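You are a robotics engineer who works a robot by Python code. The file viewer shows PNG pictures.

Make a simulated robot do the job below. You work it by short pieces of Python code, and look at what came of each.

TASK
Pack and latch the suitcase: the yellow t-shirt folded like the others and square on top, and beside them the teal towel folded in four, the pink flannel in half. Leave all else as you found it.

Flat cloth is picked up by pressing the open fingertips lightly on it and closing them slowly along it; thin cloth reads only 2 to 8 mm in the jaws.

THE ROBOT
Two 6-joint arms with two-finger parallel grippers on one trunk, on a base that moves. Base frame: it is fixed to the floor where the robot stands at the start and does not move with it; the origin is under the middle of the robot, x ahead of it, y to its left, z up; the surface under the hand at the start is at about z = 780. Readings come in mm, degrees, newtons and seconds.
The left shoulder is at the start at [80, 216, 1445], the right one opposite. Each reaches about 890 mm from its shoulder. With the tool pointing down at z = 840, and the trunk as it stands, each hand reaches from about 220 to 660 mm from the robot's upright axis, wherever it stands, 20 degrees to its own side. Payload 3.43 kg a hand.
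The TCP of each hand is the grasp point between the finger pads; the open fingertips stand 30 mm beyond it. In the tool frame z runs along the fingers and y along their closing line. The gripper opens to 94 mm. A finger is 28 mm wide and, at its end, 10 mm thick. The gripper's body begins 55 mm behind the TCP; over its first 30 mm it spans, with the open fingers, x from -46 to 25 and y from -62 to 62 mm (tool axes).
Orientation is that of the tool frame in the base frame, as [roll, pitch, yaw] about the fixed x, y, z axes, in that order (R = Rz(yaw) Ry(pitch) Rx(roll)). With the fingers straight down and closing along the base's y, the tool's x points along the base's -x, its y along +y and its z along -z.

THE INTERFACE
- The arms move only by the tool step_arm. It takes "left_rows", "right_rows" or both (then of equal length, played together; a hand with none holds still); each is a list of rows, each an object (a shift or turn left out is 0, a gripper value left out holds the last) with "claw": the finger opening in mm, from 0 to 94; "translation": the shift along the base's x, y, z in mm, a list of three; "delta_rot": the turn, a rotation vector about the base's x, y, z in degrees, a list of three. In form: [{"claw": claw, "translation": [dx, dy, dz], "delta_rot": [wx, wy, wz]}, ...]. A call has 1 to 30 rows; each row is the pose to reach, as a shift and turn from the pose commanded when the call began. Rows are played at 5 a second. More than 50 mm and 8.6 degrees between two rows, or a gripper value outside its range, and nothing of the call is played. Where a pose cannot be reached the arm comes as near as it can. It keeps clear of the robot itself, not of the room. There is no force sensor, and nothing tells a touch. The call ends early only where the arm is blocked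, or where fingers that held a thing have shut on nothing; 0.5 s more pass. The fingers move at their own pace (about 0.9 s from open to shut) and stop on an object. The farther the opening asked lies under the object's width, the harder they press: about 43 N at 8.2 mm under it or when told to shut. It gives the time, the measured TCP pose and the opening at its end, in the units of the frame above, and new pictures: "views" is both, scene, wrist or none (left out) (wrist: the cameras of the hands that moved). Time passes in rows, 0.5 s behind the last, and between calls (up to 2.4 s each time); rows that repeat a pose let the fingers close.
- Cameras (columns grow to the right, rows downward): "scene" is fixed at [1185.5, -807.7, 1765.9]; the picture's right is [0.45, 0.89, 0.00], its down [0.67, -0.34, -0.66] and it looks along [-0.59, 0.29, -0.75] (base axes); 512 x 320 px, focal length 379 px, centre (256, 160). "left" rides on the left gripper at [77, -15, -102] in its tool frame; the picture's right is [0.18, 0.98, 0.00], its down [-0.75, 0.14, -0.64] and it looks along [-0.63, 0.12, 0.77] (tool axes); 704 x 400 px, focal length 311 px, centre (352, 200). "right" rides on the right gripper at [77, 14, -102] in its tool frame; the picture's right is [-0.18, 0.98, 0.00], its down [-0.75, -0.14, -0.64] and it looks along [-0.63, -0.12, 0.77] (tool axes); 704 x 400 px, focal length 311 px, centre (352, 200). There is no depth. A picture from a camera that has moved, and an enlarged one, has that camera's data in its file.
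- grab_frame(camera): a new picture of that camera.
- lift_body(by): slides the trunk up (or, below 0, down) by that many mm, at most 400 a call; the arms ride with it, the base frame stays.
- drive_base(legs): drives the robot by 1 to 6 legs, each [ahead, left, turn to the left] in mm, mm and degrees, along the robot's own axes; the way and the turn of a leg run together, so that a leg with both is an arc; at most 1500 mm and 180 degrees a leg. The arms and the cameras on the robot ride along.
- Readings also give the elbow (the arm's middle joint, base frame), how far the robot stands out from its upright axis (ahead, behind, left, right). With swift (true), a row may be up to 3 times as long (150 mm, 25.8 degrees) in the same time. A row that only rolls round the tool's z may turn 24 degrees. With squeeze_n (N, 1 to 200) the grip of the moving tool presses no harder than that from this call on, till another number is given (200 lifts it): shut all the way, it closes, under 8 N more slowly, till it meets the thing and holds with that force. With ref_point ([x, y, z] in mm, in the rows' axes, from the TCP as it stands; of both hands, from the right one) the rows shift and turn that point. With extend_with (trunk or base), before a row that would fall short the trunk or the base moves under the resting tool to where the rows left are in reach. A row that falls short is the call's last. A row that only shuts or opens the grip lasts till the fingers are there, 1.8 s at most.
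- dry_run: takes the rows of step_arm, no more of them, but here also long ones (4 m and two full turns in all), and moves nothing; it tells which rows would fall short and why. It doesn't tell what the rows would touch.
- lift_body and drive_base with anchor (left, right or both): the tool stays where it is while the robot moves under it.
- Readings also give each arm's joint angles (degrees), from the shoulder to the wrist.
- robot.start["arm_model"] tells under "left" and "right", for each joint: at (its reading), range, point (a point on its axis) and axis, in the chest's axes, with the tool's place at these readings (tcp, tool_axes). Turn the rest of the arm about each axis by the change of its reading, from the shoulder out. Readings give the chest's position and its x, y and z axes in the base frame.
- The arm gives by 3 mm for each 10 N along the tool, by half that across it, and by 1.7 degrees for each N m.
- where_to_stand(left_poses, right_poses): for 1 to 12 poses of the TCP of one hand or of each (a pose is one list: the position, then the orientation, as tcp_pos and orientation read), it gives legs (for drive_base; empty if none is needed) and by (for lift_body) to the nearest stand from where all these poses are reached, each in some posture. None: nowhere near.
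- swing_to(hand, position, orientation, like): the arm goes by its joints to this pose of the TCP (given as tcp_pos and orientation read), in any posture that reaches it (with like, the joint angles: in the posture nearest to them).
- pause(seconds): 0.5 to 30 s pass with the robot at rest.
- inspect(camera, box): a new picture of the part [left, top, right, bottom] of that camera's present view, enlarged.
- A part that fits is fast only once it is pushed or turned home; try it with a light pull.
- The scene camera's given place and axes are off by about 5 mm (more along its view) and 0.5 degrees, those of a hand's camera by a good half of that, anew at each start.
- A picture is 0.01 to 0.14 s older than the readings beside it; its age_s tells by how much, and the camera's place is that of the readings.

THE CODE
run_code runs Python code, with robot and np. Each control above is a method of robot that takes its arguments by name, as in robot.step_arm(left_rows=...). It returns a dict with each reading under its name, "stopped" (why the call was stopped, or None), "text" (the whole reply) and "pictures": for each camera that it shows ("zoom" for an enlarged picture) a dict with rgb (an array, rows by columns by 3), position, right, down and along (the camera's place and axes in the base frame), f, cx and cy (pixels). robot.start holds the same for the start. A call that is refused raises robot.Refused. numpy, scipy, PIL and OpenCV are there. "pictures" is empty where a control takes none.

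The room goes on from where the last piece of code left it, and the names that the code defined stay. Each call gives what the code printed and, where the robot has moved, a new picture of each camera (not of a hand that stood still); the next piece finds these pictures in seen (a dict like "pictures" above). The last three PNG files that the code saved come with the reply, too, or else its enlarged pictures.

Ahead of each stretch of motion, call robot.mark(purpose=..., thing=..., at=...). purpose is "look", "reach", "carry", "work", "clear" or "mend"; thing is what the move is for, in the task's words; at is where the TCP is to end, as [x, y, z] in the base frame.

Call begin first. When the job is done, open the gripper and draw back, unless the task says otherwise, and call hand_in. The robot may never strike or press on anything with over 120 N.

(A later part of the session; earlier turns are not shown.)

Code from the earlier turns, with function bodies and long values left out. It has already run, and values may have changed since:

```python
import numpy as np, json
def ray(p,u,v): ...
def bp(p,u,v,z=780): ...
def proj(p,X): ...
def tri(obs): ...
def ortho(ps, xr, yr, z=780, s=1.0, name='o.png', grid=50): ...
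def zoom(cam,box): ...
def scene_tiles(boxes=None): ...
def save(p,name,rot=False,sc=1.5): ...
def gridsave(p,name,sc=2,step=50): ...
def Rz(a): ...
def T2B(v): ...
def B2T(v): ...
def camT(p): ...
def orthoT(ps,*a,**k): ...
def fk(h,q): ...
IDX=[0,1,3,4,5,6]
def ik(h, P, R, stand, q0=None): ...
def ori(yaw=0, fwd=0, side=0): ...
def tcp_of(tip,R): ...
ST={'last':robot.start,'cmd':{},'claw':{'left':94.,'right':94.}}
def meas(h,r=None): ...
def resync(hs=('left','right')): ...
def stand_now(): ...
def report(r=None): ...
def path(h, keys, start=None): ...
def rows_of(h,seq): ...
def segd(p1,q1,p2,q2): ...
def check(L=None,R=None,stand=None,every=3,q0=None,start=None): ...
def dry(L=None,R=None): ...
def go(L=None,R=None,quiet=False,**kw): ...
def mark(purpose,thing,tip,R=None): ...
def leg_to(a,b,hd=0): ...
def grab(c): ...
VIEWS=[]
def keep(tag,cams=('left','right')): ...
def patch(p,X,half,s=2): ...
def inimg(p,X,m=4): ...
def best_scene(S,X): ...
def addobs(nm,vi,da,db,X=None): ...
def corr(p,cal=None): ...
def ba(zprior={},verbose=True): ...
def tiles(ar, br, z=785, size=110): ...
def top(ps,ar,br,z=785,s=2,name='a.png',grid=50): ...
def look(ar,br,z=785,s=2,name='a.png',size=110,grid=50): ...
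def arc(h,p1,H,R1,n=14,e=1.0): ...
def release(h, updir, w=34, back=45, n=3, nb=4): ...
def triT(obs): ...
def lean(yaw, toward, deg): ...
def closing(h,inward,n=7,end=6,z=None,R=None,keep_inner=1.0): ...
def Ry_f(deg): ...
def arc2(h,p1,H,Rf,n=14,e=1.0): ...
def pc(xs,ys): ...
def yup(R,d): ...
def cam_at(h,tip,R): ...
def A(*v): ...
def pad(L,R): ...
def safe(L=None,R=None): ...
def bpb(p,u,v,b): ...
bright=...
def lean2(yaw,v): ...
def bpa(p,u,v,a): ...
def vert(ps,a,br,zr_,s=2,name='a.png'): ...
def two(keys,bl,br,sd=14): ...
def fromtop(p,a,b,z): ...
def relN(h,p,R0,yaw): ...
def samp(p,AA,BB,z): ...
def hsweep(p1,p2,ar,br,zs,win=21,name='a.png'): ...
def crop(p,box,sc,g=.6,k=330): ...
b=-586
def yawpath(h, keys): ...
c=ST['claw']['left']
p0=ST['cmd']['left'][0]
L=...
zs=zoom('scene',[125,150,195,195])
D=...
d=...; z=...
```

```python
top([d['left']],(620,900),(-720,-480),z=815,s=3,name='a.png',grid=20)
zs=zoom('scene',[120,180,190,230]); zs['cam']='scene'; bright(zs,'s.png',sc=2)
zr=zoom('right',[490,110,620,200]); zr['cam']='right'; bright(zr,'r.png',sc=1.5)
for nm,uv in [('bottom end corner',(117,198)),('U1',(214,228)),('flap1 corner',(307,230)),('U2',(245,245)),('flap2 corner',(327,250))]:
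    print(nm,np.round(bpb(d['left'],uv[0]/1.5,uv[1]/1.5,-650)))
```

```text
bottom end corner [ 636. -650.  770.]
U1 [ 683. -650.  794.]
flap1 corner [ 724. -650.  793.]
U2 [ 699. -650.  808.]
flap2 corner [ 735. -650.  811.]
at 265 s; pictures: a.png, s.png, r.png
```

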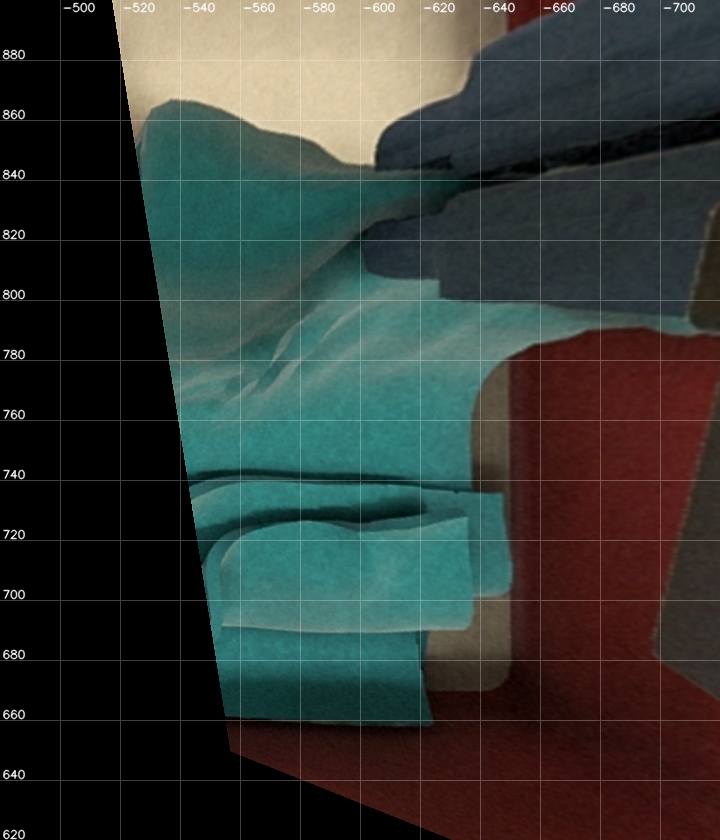

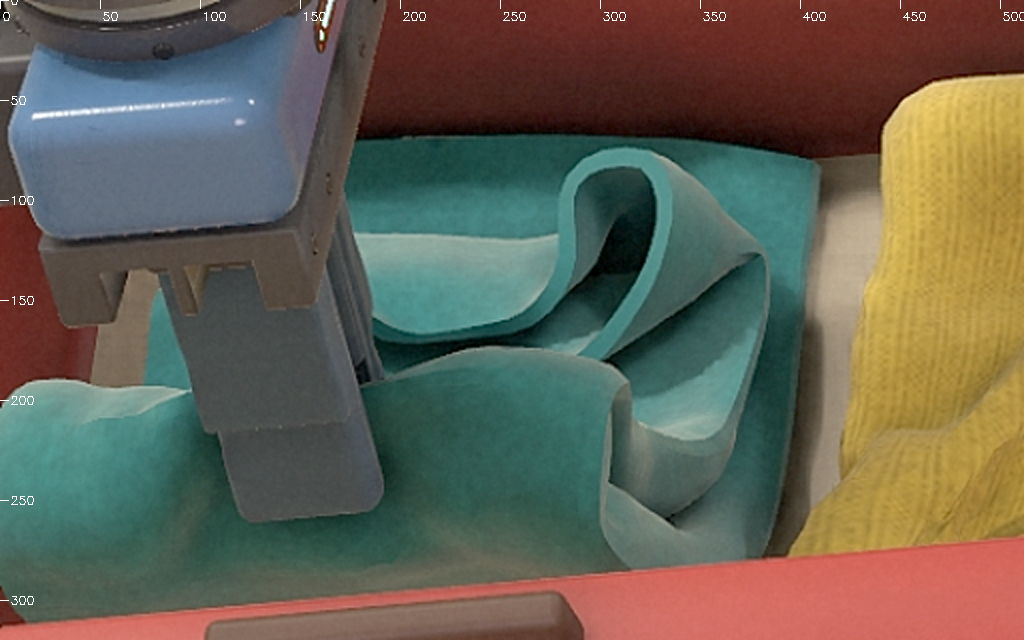

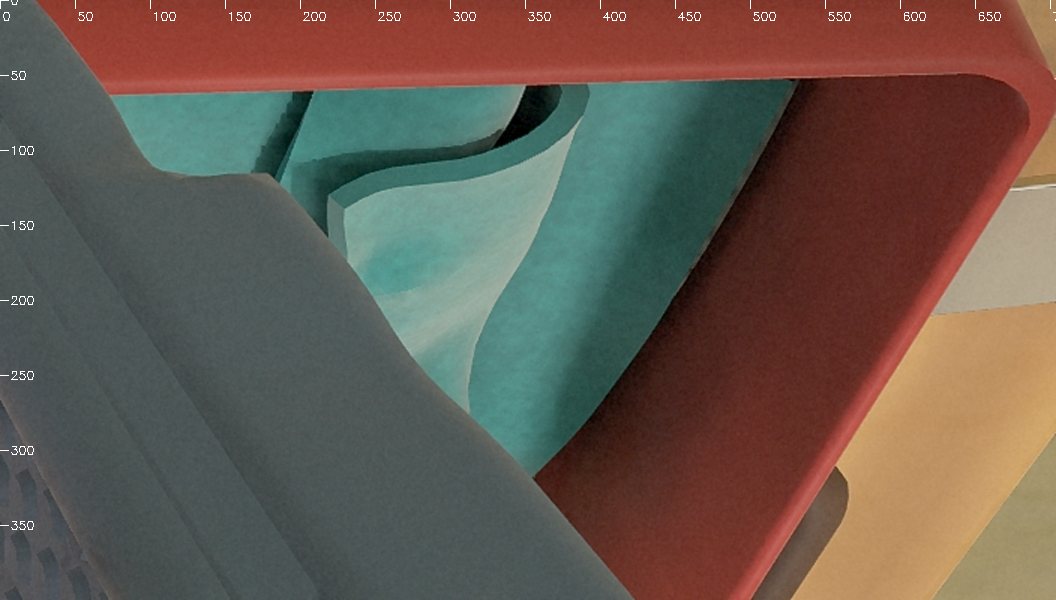

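```python
D=path('left',[(2,A(783,b-2,925),ori(-90,14,0),None),(3,A(742,b-4,977),ori(-90,14,0),None)])
check(D,every=4)
if safe(D):
    mark('mend','teal towel',D[-1][0],D[-1][1]); go(D)
    d=keep('towel_mid2'); bright(d['left'],'l.png')
    zr=zoom('right',[470,100,660,230]); zr['cam']='right'; bright(zr,'r.png',sc=1.5)
    z=zoom('scene',[90,130,230,240]); bright(z,'s.png')
```

```text
l 0 [ 795. -587.  906.] [-30.  31.  68.  -7. -87. -60.] elbow [ 461. -428. 1119.]
   l 4 [ 742. -590.  977.] [ -33.   26.   89.   -8. -104.  -59.] elbow [ 432. -424. 1101.]
left rows 5 max step [23.1  0. ] unreached [] qmin [ -33.   26.   68.   -8. -104.  -60.] qmax [-30.  31.  89.  -7. -87. -59.] max dq 6.0
t 266.9 stopped None stand [ 191.  -534.3   -0.2 1409.7] out [740.0, 400.0, 340.0, 410.0]
  left tip [ 742.  -590.1  978.3] err [ 0.  -0.1  1.3] rot [-0.1  0.1 -0.1] gap 7.6 q [-33.0, 26.1, 0.0, 89.9, -7.6, -104.1, -59.5]
  right tip [ 870.1 -818.  1050.4] err [-0.2  0.   0.7] rot [0. 0. 0.] gap 93.6 q [11.9, 39.4, 0.0, 79.4, 15.2, -106.5, -96.4]
at 267 s; pictures: scene, left, l.png, r.png, s.png
```

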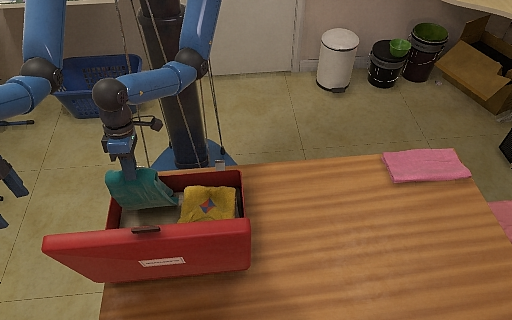

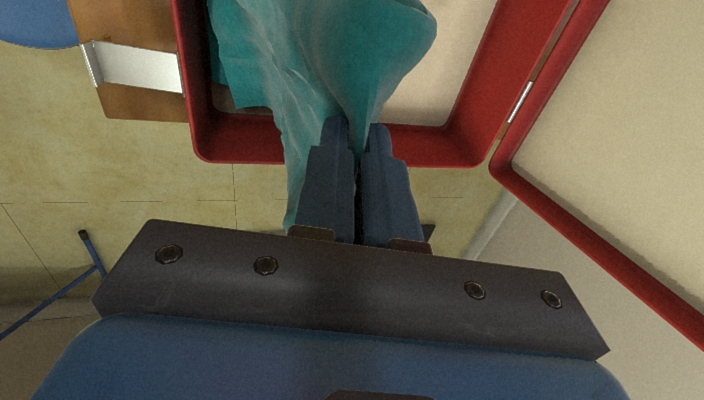

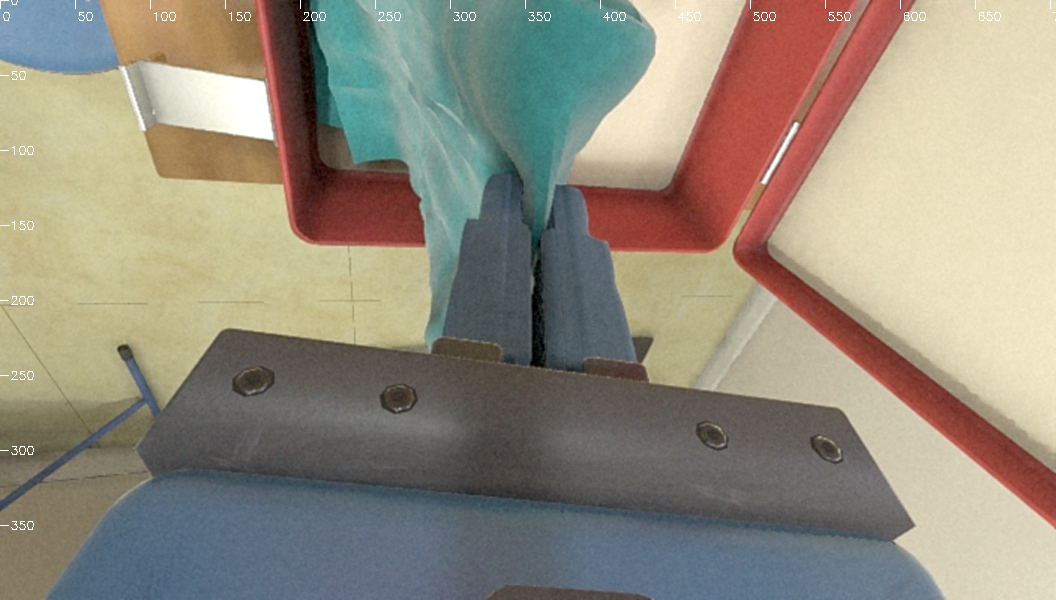

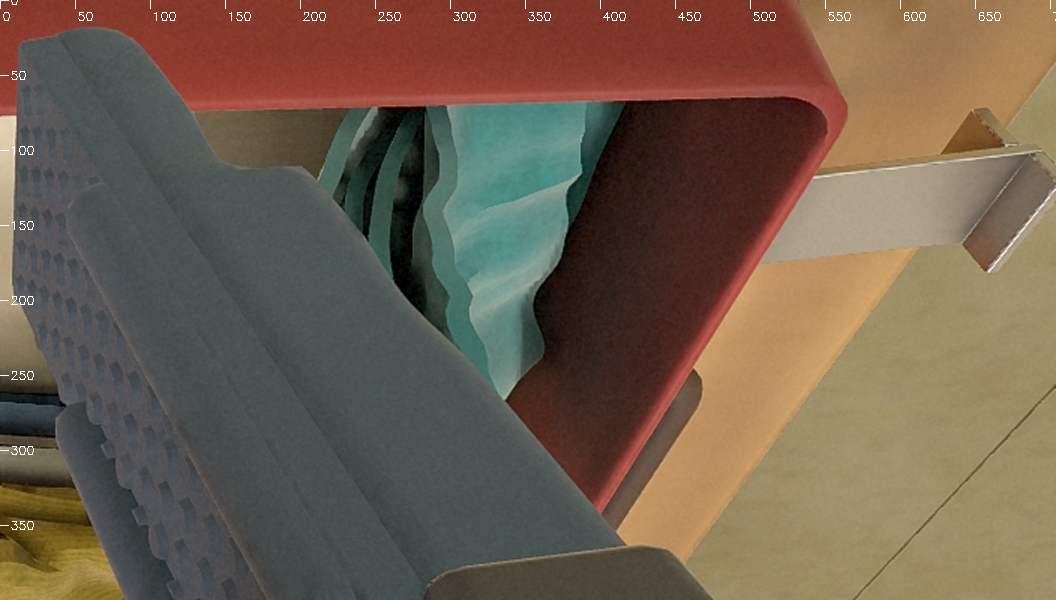

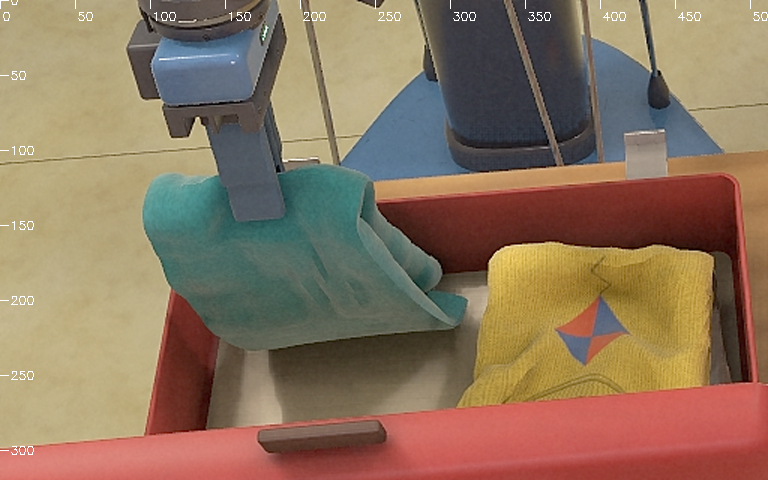

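```python
zl=zoom('left',[180,0,330,130]); zl['cam']='left'; bright(zl,'l.png',g=.6,k=340)
top([zl],(630,790),(-700,-500),z=800,s=4,name='a.png',grid=20)
zs=zoom('scene',[115,175,190,220]); zs['cam']='scene'; bright(zs,'s.png',sc=2)
```

```text
at 267 s; pictures: l.png, a.png, s.png
```

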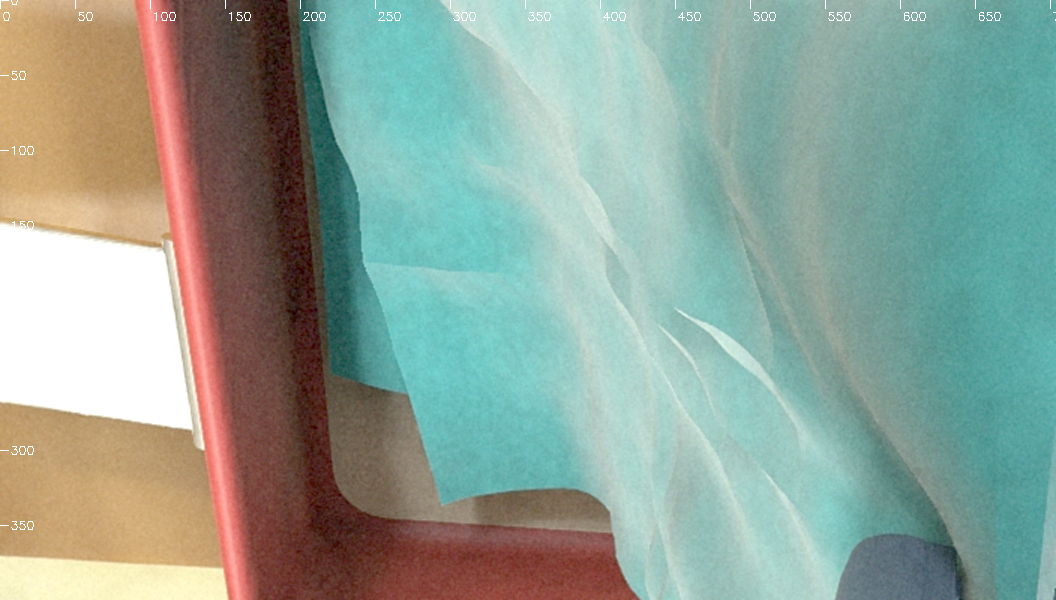

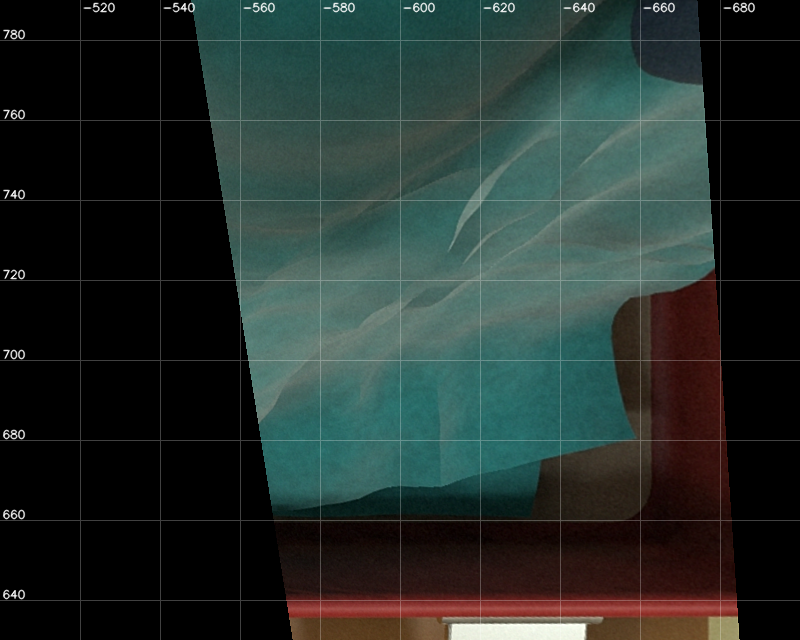

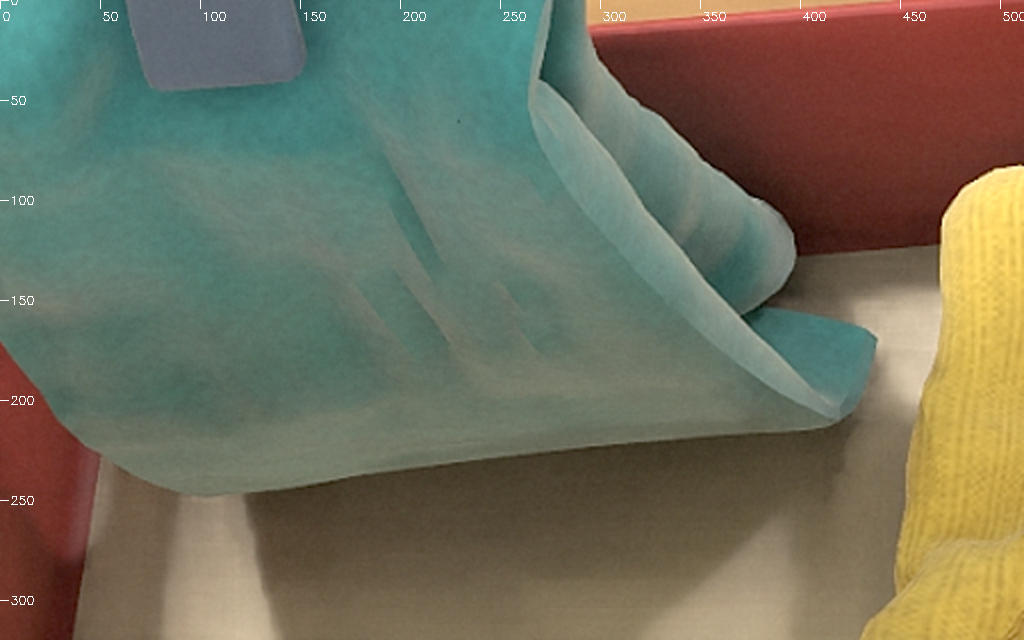

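```python
b=-591
D=path('left',[(2,A(780,b,957),ori(-90,13,0),None),(3,A(826,b,908),ori(-90,11,0),None)])
check(D,every=0)
if safe(D):
    mark('carry','teal towel',A(886,b,813),ori(-90,5,0)); go(D)
    r=robot.lift_body(by=-170,anchor='left');ST['last']=r;print(r['stopped']);resync();report()
    D=path('left',[(3,A(860,b,858),ori(-90,8,0),None),(2,A(876,b,828),ori(-90,6,0),None),(2,A(884,b,815),ori(-90,5,0),None)])
    check(D,every=2); print(safe(D))
    d=keep('towel_mid3'); bright(d['left'],'l.png')
    z=zoom('scene',[90,130,230,240]); bright(z,'s.png')
```

```text
left rows 5 max step [23.7  0.7] unreached [] qmin [ -32.   29.   55.   -7. -101.  -62.] qmax [-28.  39.  84.  -5. -84. -60.] max dq 9.0
t 268.9 stopped None stand [ 190.3 -534.1   -0.2 1409.7] out [740.0, 400.0, 340.0, 410.0]
  left tip [ 825.5 -590.7  909.4] err [-0.5  0.3  1.4] rot [ 0.   0.2 -0. ] gap 7.6 q [-27.8, 39.5, 0.0, 54.8, -5.1, -84.8, -62.0]
  right tip [ 869.6 -818.  1050.7] err [-0.8  0.   1. ] rot [0. 0. 0.] gap 93.6 q [11.9, 39.4, 0.0, 79.4, 15.2, -106.5, -96.4]
None
t 272.1 stopped None stand [ 190.6 -534.2   -0.2 1241.1] out [740.0, 400.0, 340.0, 410.0]
  left tip [ 826.3 -590.8  909.4] err [0. 0. 0.] rot [0. 0. 0.] gap 7.6 q [-27.8, 45.7, 0.0, 74.2, -5.4, -110.3, -64.3]
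  right tip [ 869.4 -817.9  880.8] err [0. 0. 0.] rot [0. 0. 0.] gap 93.6 q [11.9, 39.3, 0.0, 79.4, 15.2, -106.4, -96.4]
   l 0 [ 839. -591.  891.] [ -27.   47.   68.   -5. -106.  -64.] elbow [ 529. -452. 1021.]
   l 2 [ 860. -591.  858.] [-26.  51.  55.  -4. -99. -65.] elbow [ 544. -452. 1040.]
   l 4 [ 876. -591.  828.] [-25.  56.  39.  -3. -90. -65.] elbow [ 562. -455. 1070.]
   l 6 [ 884. -591.  815.] [-24.  62.  25.  -2. -83. -65.] elbow [ 577. -459. 1102.]
left rows 7 max step [22.1  1. ] unreached [] qmin [ -27.   47.   25.   -5. -106.  -65.] qmax [-24.  62.  68.  -2. -83. -64.] max dq 8.0
True
at 272 s; pictures: scene, right, left, l.png, s.png
```

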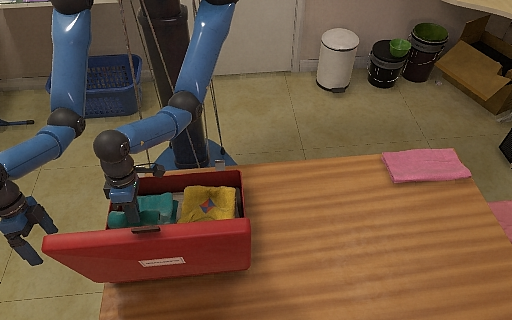

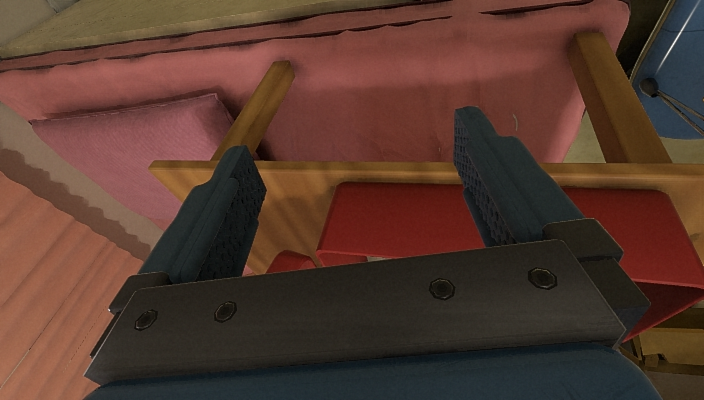

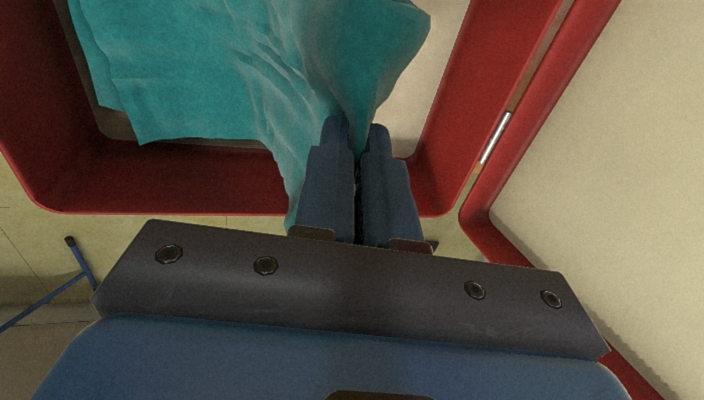

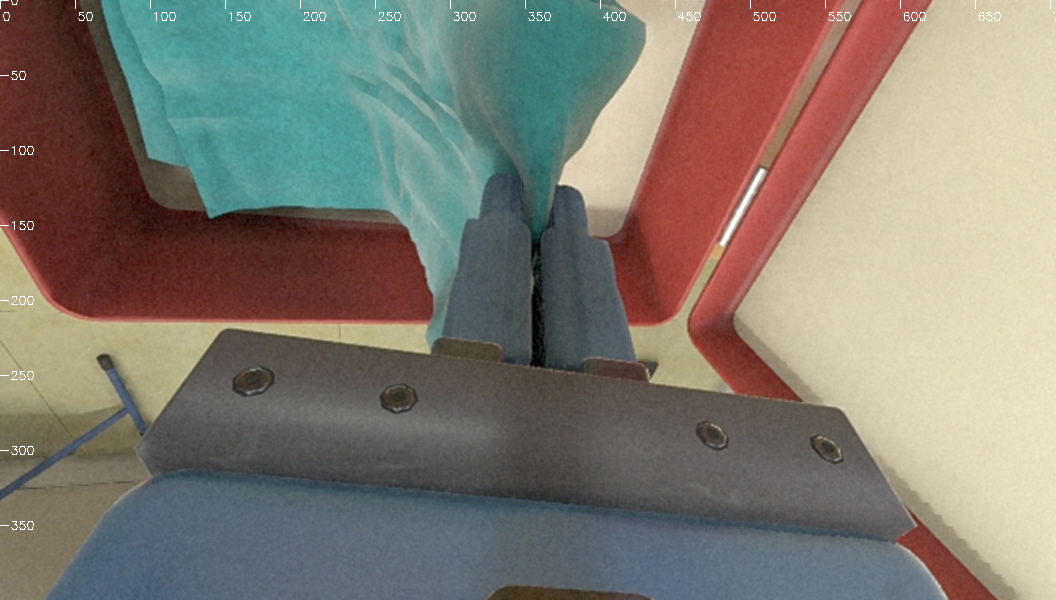

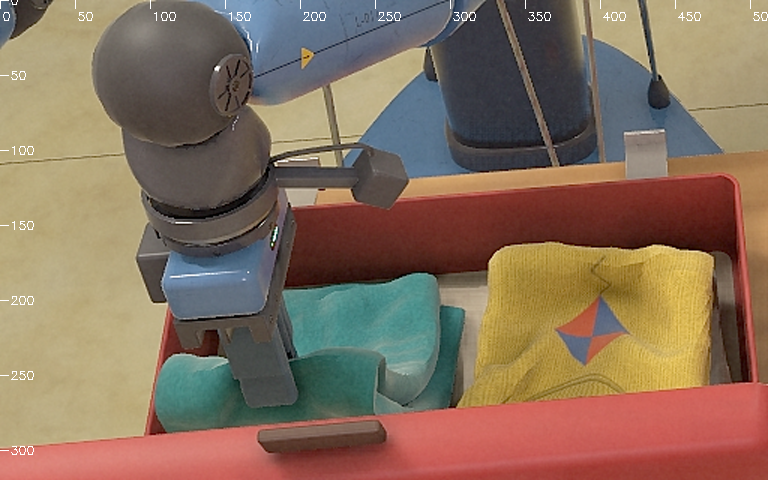

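```python
b=-589
D=path('left',[(3,A(860,b,858),ori(-90,8,0),None),(2,A(876,b,828),ori(-90,6,0),None),(2,A(883,b,814),ori(-90,5,0),None)])
if safe(D):
    go(D)
    d=keep('towel_down2'); bright(d['left'],'l.png')
    top([d['left']],(640,960),(-720,-480),z=805,s=2.5,name='a.png',grid=20)
    z=zoom('scene',[105,165,205,240]); bright(z,'s.png')
```

```text
t 274.7 stopped None stand [ 190.5 -534.2   -0.2 1241.1] out [740.0, 400.0, 340.0, 410.0]
  left tip [ 881.5 -588.6  813.5] err [-1.5  0.4 -0.5] rot [ 0.  -0.4  0. ] gap 7.6 q [-24.4, 58.9, 0.0, 30.8, -2.2, -84.8, -65.3]
  right tip [ 869.3 -818.   880.5] err [-0.1 -0.  -0.3] rot [0. 0. 0.] gap 93.6 q [11.9, 39.2, 0.0, 79.4, 15.2, -106.3, -96.4]
at 275 s; pictures: scene, left, l.png, a.png, s.png
```

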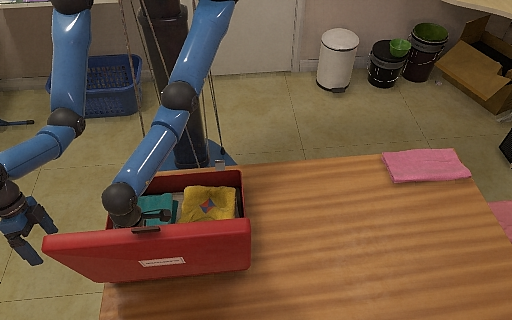

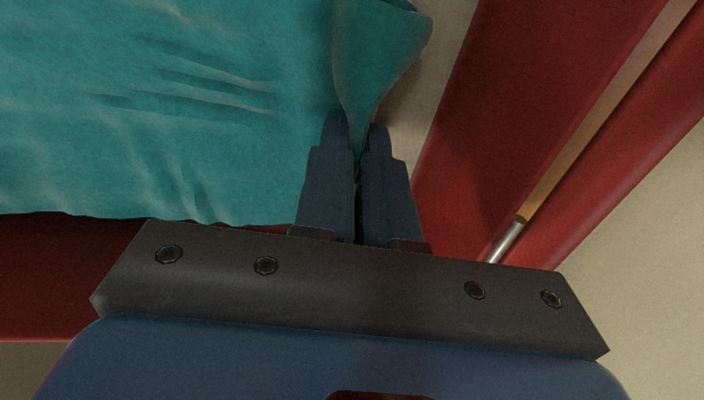

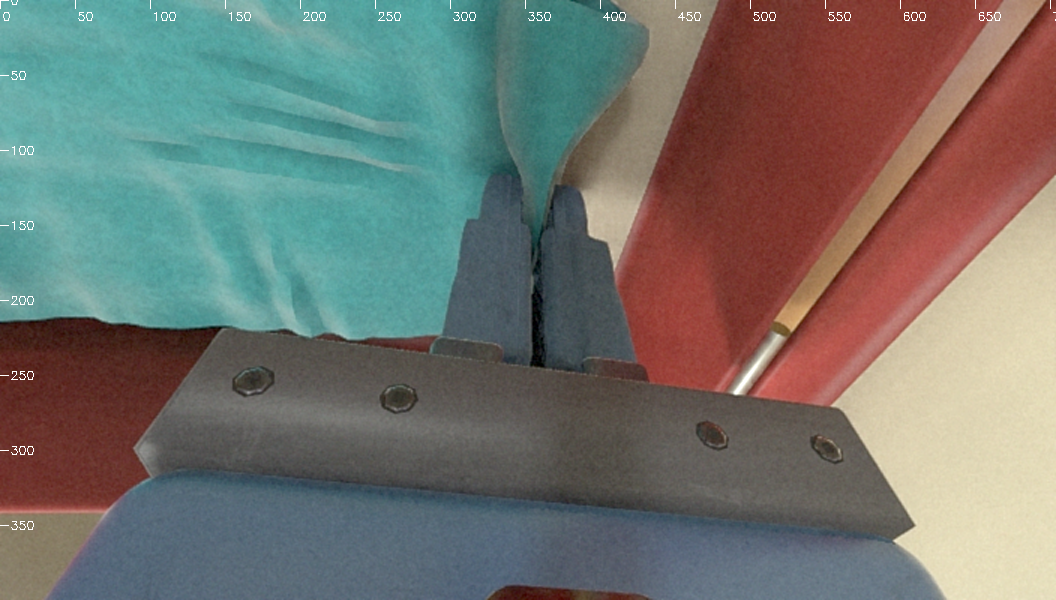

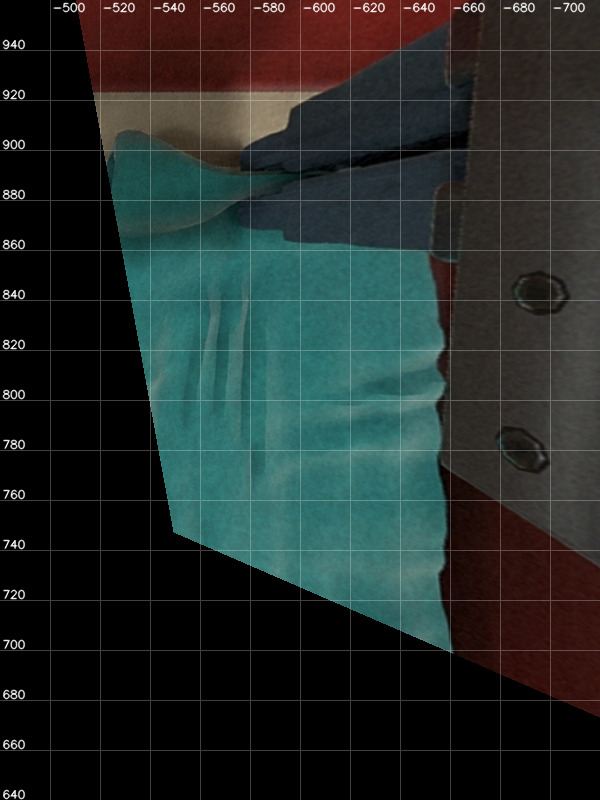

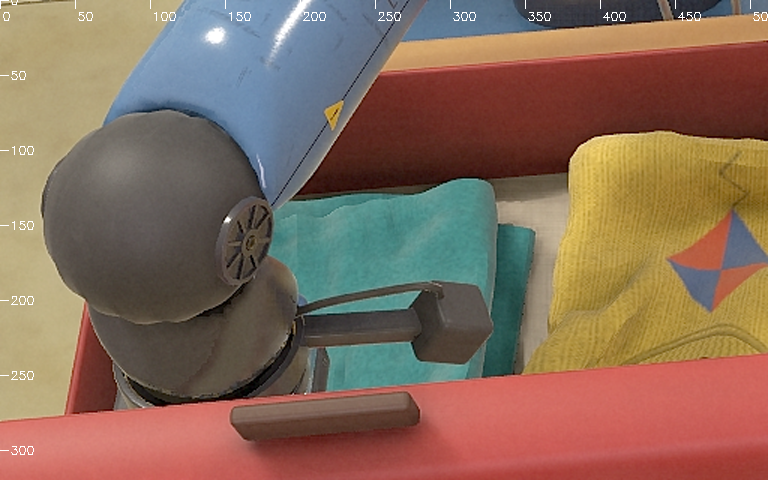

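```python
D=path('left',[(3,A(893,b,816),ori(-90,8,0),30),(1,A(894,b,817),ori(-90,8,0),30),(3,A(899,b,840),ori(-90,9,0),30),(2,A(888,b,885),ori(-90,13,0),30),(3,A(850,b,950),ori(-90,22,0),40)])
check(D,every=3)
if safe(D):
    mark('clear','teal towel',D[-1][0],D[-1][1]); go(D)
    d=keep('towel_rel'); bright(d['left'],'l.png')
    top([d['left']],(640,960),(-720,-480),z=805,s=2.5,name='a.png',grid=20)
    z=zoom('scene',[105,165,205,240]); bright(z,'s.png')
```

```text
l 0 [ 888. -589.  815.] [-24.  61.  27.  -3. -82. -65.] elbow [ 576. -458. 1098.]
   l 3 [ 894. -589.  817.] [-24.  60.  29.  -3. -82. -65.] elbow [ 573. -457. 1092.]
   l 6 [ 899. -589.  840.] [-24.  59.  34.  -4. -85. -65.] elbow [ 572. -456. 1089.]
   l 9 [ 879. -589.  907.] [ -26.   50.   64.   -7. -100.  -66.] elbow [ 541. -453. 1037.]
   l 11 [ 850. -589.  950.] [ -29.   45.   81.  -11. -106.  -66.] elbow [ 518. -455. 1011.]
left rows 12 max step [27.  3.] unreached [] qmin [ -29.   45.   27.  -11. -106.  -66.] qmax [-24.  61.  81.  -3. -82. -65.] max dq 11.0
t 278.1 stopped None stand [ 190.4 -534.2   -0.2 1241.1] out [740.0, 400.0, 340.0, 410.0]
  left tip [ 849.  -588.7  950. ] err [-1.   0.3  0. ] rot [-0.2 -0.2  0. ] gap 40.3 q [-28.6, 44.6, 0.0, 81.8, -10.8, -106.4, -66.1]
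  right tip [ 869.1 -817.9  880.5] err [-0.2  0.  -0.3] rot [0. 0. 0.] gap 93.6 q [11.9, 39.2, 0.0, 79.4, 15.2, -106.3, -96.4]
at 278 s; pictures: scene, left, l.png, a.png, s.png
```

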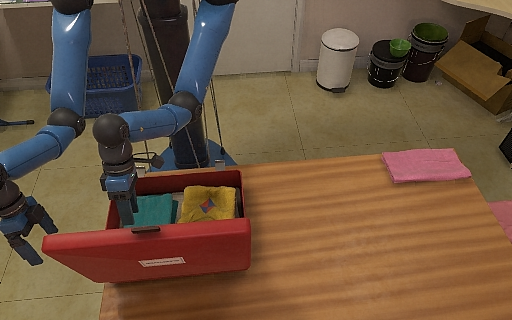

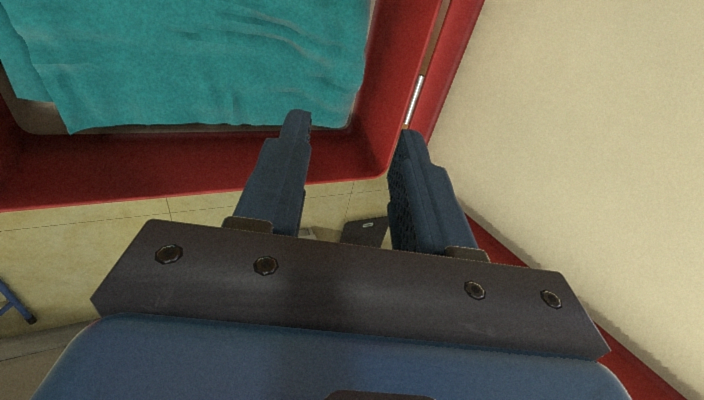

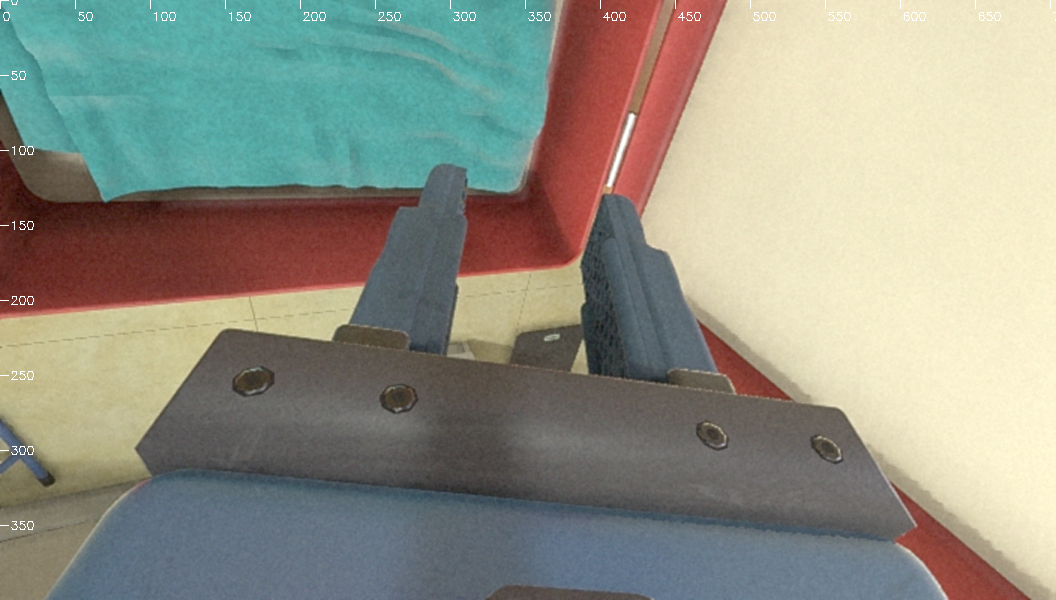

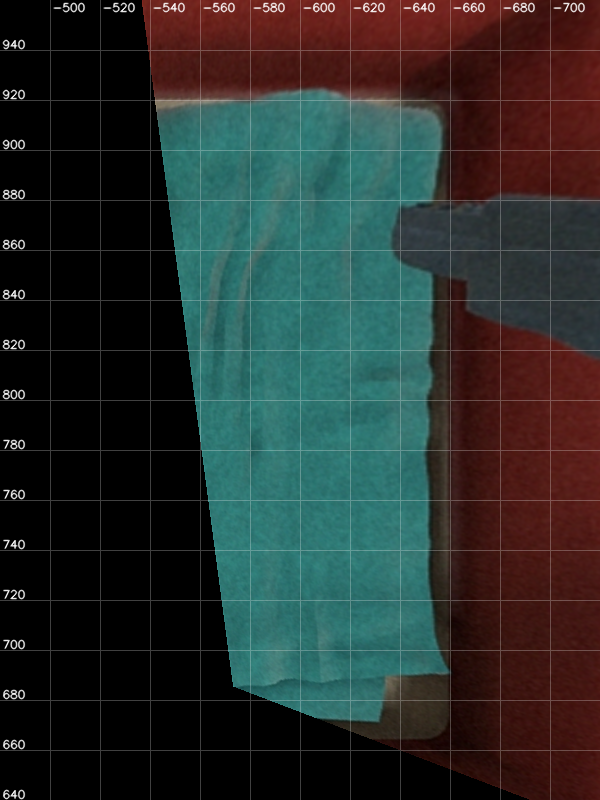

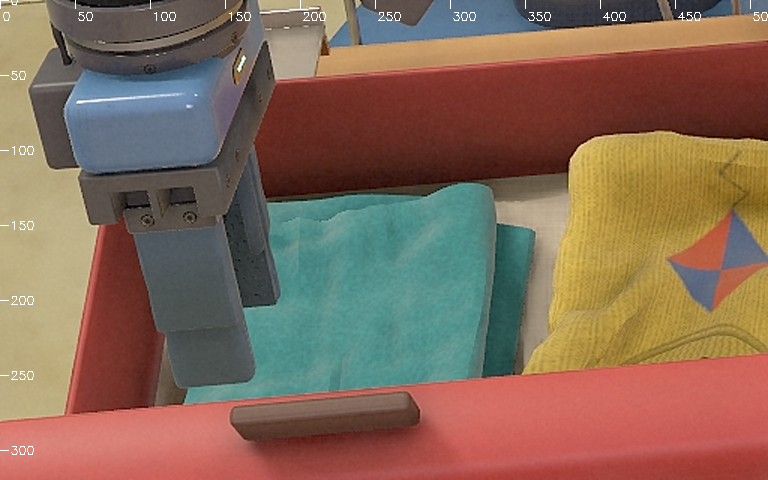

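```python
ps=look((540,760),(130,480),z=790,s=3,name='a.png',grid=20)
Rp=ori(0,0,6)
for st in [stand_now()]:
    for p,Rr in [((640,198,783),Rp),((640,198,850),Rp),((640,150,900),ori(0,5,15))]:
        q,e,pts=ik('left',tcp_of(A(*p),Rr),Rr,st,ST['last']['left_joint angles']);print(p,round(e,1),np.round(q[IDX]),np.round(pts[3]))
print([(i,v.get('tag'),v['cam'],np.round(v['tool'][0]).tolist()) for i,v in enumerate(VIEWS) if v['tool'][0][1]>100][:40])
```

```text
(640, 198, 783) 0.0 [ 53.  48.  46.  -4. -90. -53.] [ 448.  -82. 1029.]
(640, 198, 850) 0.0 [  53.   49.   56.   -4. -101.  -54.] [ 451.  -79. 1034.]
(640, 150, 900) 0.0 [  50.   38.   86.   -6. -109.  -52.] [ 435. -127.  979.]
[(0, 'v0', 'left', [470.0, 248.0, 978.0]), (2, 'v1', 'left', [702.0, 361.0, 978.0]), (4, 'v2', 'left', [814.0, 418.0, 861.0]), (5, 'v2', 'right', [807.0, 208.0, 861.0]), (6, 'v3', 'left', [821.0, 407.0, 783.0]), (7, 'v3', 'right', [813.0, 198.0, 782.0]), (8, 'v4', 'left', [618.0, 410.0, 800.0]), (9, 'v4', 'right', [609.0, 202.0, 800.0]), (10, 'v5', 'left', [597.0, 410.0, 843.0]), (11, 'v5', 'right', [587.0, 202.0, 842.0]), (24, 'v12', 'left', [638.0, 106.0, 831.0]), (25, 'v12', 'right', [748.0, 106.0, 831.0]), (52, 'v25', 'left', [700.0, 124.0, 939.0]), (54, 'v26', 'left', [896.0, 334.0, 865.0]), (55, 'v26', 'right', [945.0, 124.0, 845.0]), (56, 'v27', 'left', [789.0, 345.0, 930.0]), (57, 'v27', 'right', [790.0, 116.0, 930.0]), (58, 'v28', 'left', [787.0, 128.0, 1134.0]), (60, 'v29', 'left', [787.0, 192.0, 1135.0]), (62, 'v30', 'left', [741.0, 190.0, 800.0]), (64, 'v31', 'left', [714.0, 214.0, 880.0]), (66, 'v32', 'left', [705.0, 240.0, 849.0]), (68, 'v33', 'left', [677.0, 243.0, 895.0]), (70, 'v34', 'left', [836.0, 238.0, 800.0]), (72, 'v35', 'left', [888.0, 238.0, 857.0]), (74, 'v36', 'left',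 [816.0, 238.0, 829.0])]
at 278 s; pictures: a.png
```

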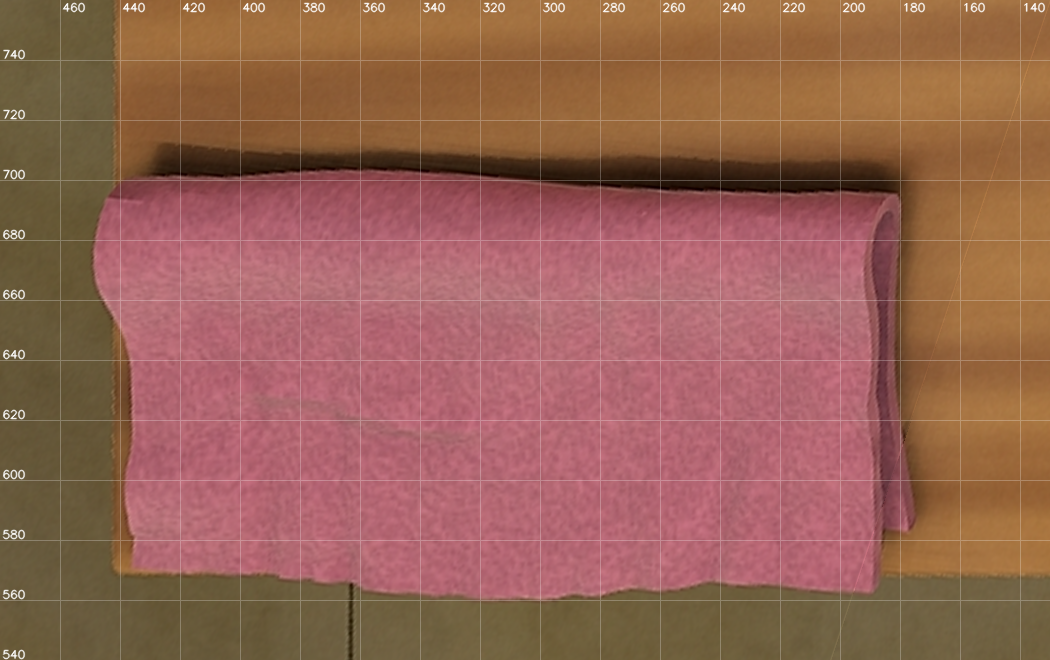

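```python
p0=ST['cmd']['left'][0]
L=yawpath('left',[(0,p0,-90,22,0,40),(5,A(825,-410,945),-70,21,2,46),(6,A(780,-150,925),-42,17,8,50),(6,A(700,90,885),-14,7,11,50),(4,A(641,196,838),0,0,6,50)])
check(L,every=4)
if safe(L):
    mark('reach','pink flannel',A(641,198,783),ori(0,0,6)); go(L)
    d=keep('flannel_above',('left',)); bright(d['left'],'l.png')
    top([d['left']],(560,760),(130,330),z=785,s=4,name='a.png',grid=20)
```

```text
l 0 [ 846. -556.  950.] [ -26.   42.   86.  -10. -109.  -65.] elbow [ 515. -438.  999.]
   l 4 [ 825. -410.  945.] [ -12.   34.  102.   -7. -115.  -62.] elbow [ 498. -367.  960.]
   l 8 [ 798. -237.  933.] [   7.   29.  108.   -4. -115.  -61.] elbow [ 476. -293.  941.]
   l 12 [757. -65. 915.] [  27.   31.  101.   -2. -115.  -61.] elbow [ 468. -219.  952.]
   l 16 [700.  90. 885.] [  42.   38.   84.   -4. -109.  -58.] elbow [ 457. -149.  978.]
   l 20 [641. 196. 838.] [ 53.  49.  55.  -4. -99. -54.] elbow [ 450.  -82. 1031.]
left rows 21 max step [45.1  4.8] unreached [(4, np.float64(2.3)), (5, np.float64(6.9)), (6, np.float64(9.9)), (7, np.float64(11.3)), (8, np.float64(11.2)), (9, np.float64(9.7)), (10, np.float64(7.0)), (11, np.float64(6.2)), (12, np.float64(3.9))] qmin [ -26.   29.   55.  -10. -115.  -65.] qmax [ 53.  49. 108.  -2. -99. -54.] max dq 8.0
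DRY: left hand would fall short: row 6, 7, 8, 9, 10, 11, 12, 13, 14, 15 (row 6: joint 5 at its end (1 is at the shoulder); short by 41.0 mm and 5.0 degrees; another posture of the arm reaches the last pose; with extend_with the robot looks for a place from which the rows are in reach)
at 278 s; pictures: scene
```

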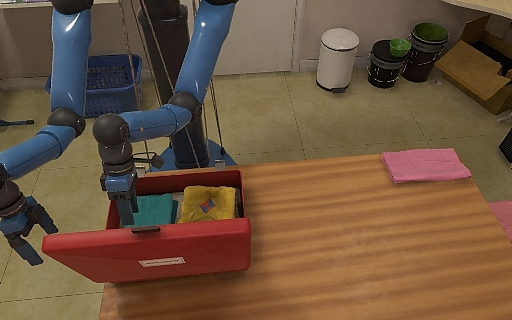

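```python
L=yawpath('left',[(0,p0,-90,22,0,40),(5,A(842,-410,935),-70,26,0,46),(6,A(800,-150,905),-42,20,7,50),(6,A(710,90,875),-14,8,10,50),(4,A(641,196,838),0,0,6,50)])
check(L,every=0)
if safe(L):
    mark('reach','pink flannel',A(641,198,783),ori(0,0,6)); go(L)
    d=keep('flannel_above',('left',)); bright(d['left'],'l.png')
    top([d['left']],(560,760),(130,330),z=785,s=4,name='a.png',grid=20)
```

```text
left rows 21 max step [45.2  4.9] unreached [] qmin [ -26.   29.   55.  -10. -111.  -65.] qmax [ 53.  49. 105.   0. -99. -54.] max dq 7.0
t 282.8 stopped None stand [ 190.5 -533.5   -0.2 1241.1] out [740.0, 400.0, 770.0, 410.0]
  left tip [639.3 196.6 838.1] err [-1.7  0.6  0.1] rot [ 0.  -0.1  0.1] gap 48.2 q [53.4, 48.6, 0.0, 55.9, -3.6, -99.5, -53.8]
  right tip [ 869.6 -817.3  880.9] err [0.2 0.6 0.1] rot [0. 0. 0.] gap 93.6 q [11.9, 39.3, 0.0, 79.3, 15.2, -106.3, -96.4]
at 283 s; pictures: scene, left, l.png, a.png
```

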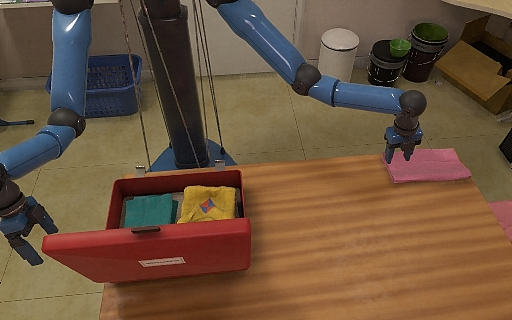

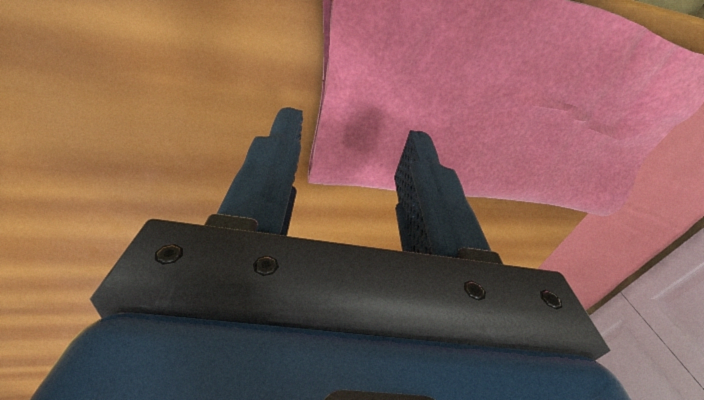

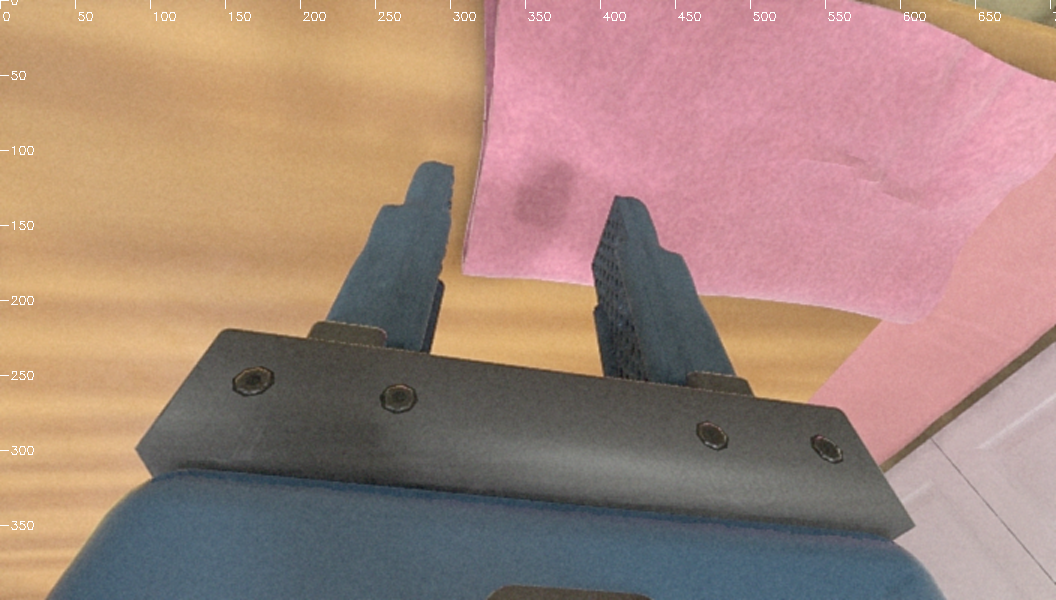

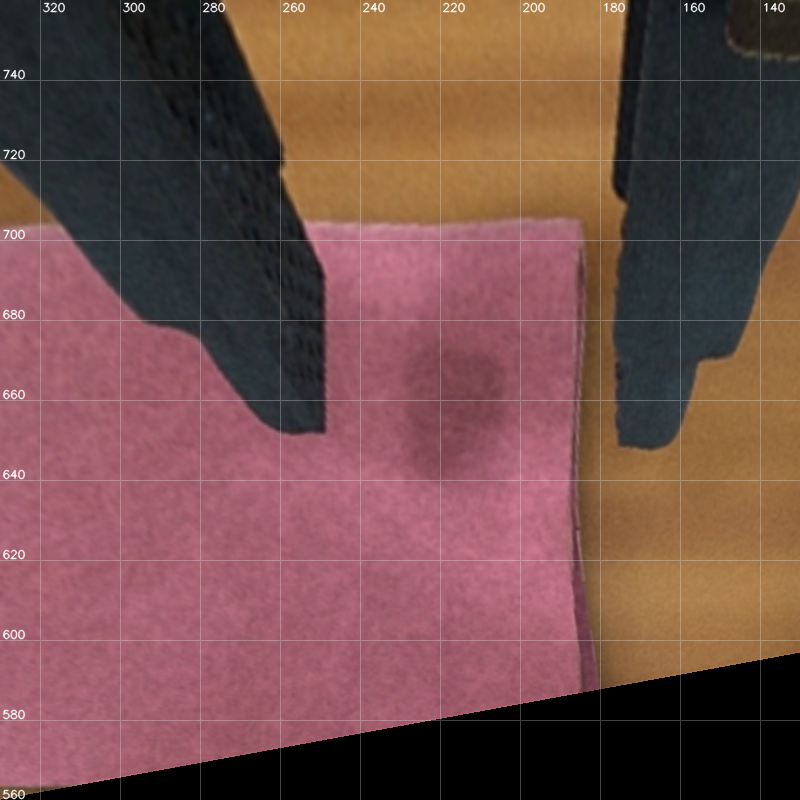

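```python
Rp=ori(0,0,6)
L=path('left',[(3,A(638,200.5,800),Rp,44),(3,A(638,200.5,782.5),Rp,44)])
if safe(L):
    go(L)
    pz=meas('left')[0][2]; print('z',pz)
    d=keep('flannel_down',('left',)); bright(d['left'],'l.png')
```

```text
t 284.4 stopped None stand [ 190.2 -534.5   -0.2 1241.2] out [740.0, 400.0, 780.0, 410.0]
  left tip [636.9 200.7 784.8] err [-1.1  0.2  2.3] rot [ 0.2 -0.1  0.1] gap 44.3 q [53.7, 48.4, 0.0, 46.5, -3.6, -89.9, -53.6]
  right tip [ 869.4 -818.   880.8] err [ 0.  -0.1  0. ] rot [0. 0. 0.] gap 93.6 q [11.9, 39.3, 0.0, 79.3, 15.2, -106.3, -96.4]
z 784.7755165061742
at 284 s; pictures: scene, left, l.png
```

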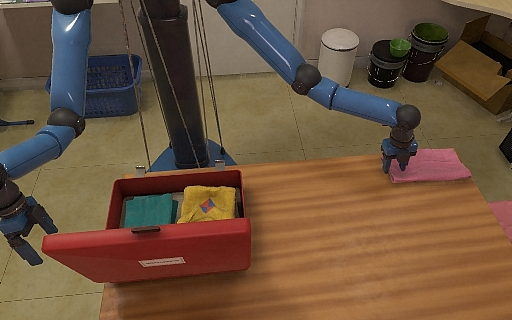

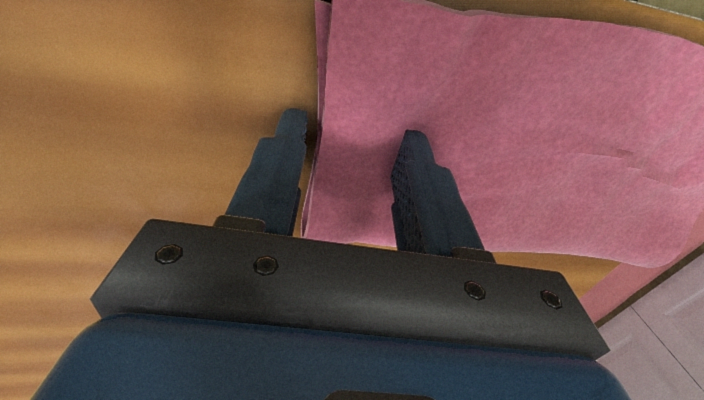

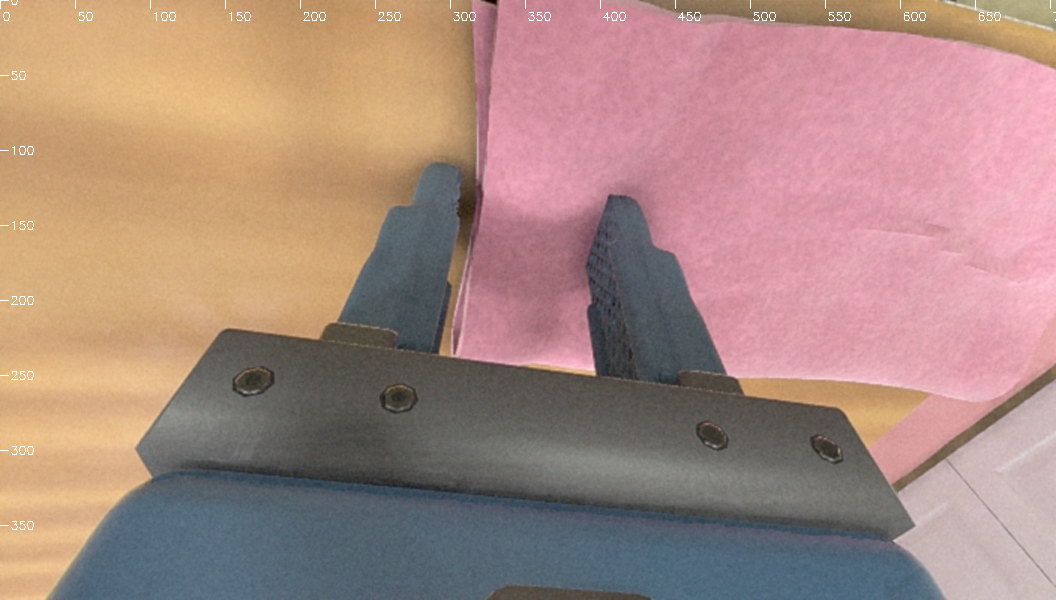

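```python
mark('work','pink flannel',A(638,219,782),Rp)
L=closing('left',(0,1,0),n=7,end=6,z=781.8)
go(L,squeeze_n=40)
d=keep('flannel_pinch',('left',)); 
z=zoom('left',[240,40,480,260]); bright(z,'l.png')
z=zoom('scene',[370,130,480,200]); bright(z,'s.png')
```

```text
t 287.0 stopped None stand [ 190.  -535.1   -0.2 1241.2] out [740.0, 400.0, 790.0, 410.0]
  left tip [636.8 219.6 785.7] err [-1.2  0.1  3.9] rot [ 0.3 -0.1 -0.2] gap 10.8 q [54.8, 53.2, 0.0, 37.2, -3.5, -85.2, -54.6]
  right tip [ 869.2 -818.4  880.7] err [-0.1 -0.5 -0.1] rot [0. 0. 0.] gap 93.6 q [11.9, 39.3, 0.0, 79.3, 15.2, -106.3, -96.4]
at 287 s; pictures: scene, left, l.png, s.png
```

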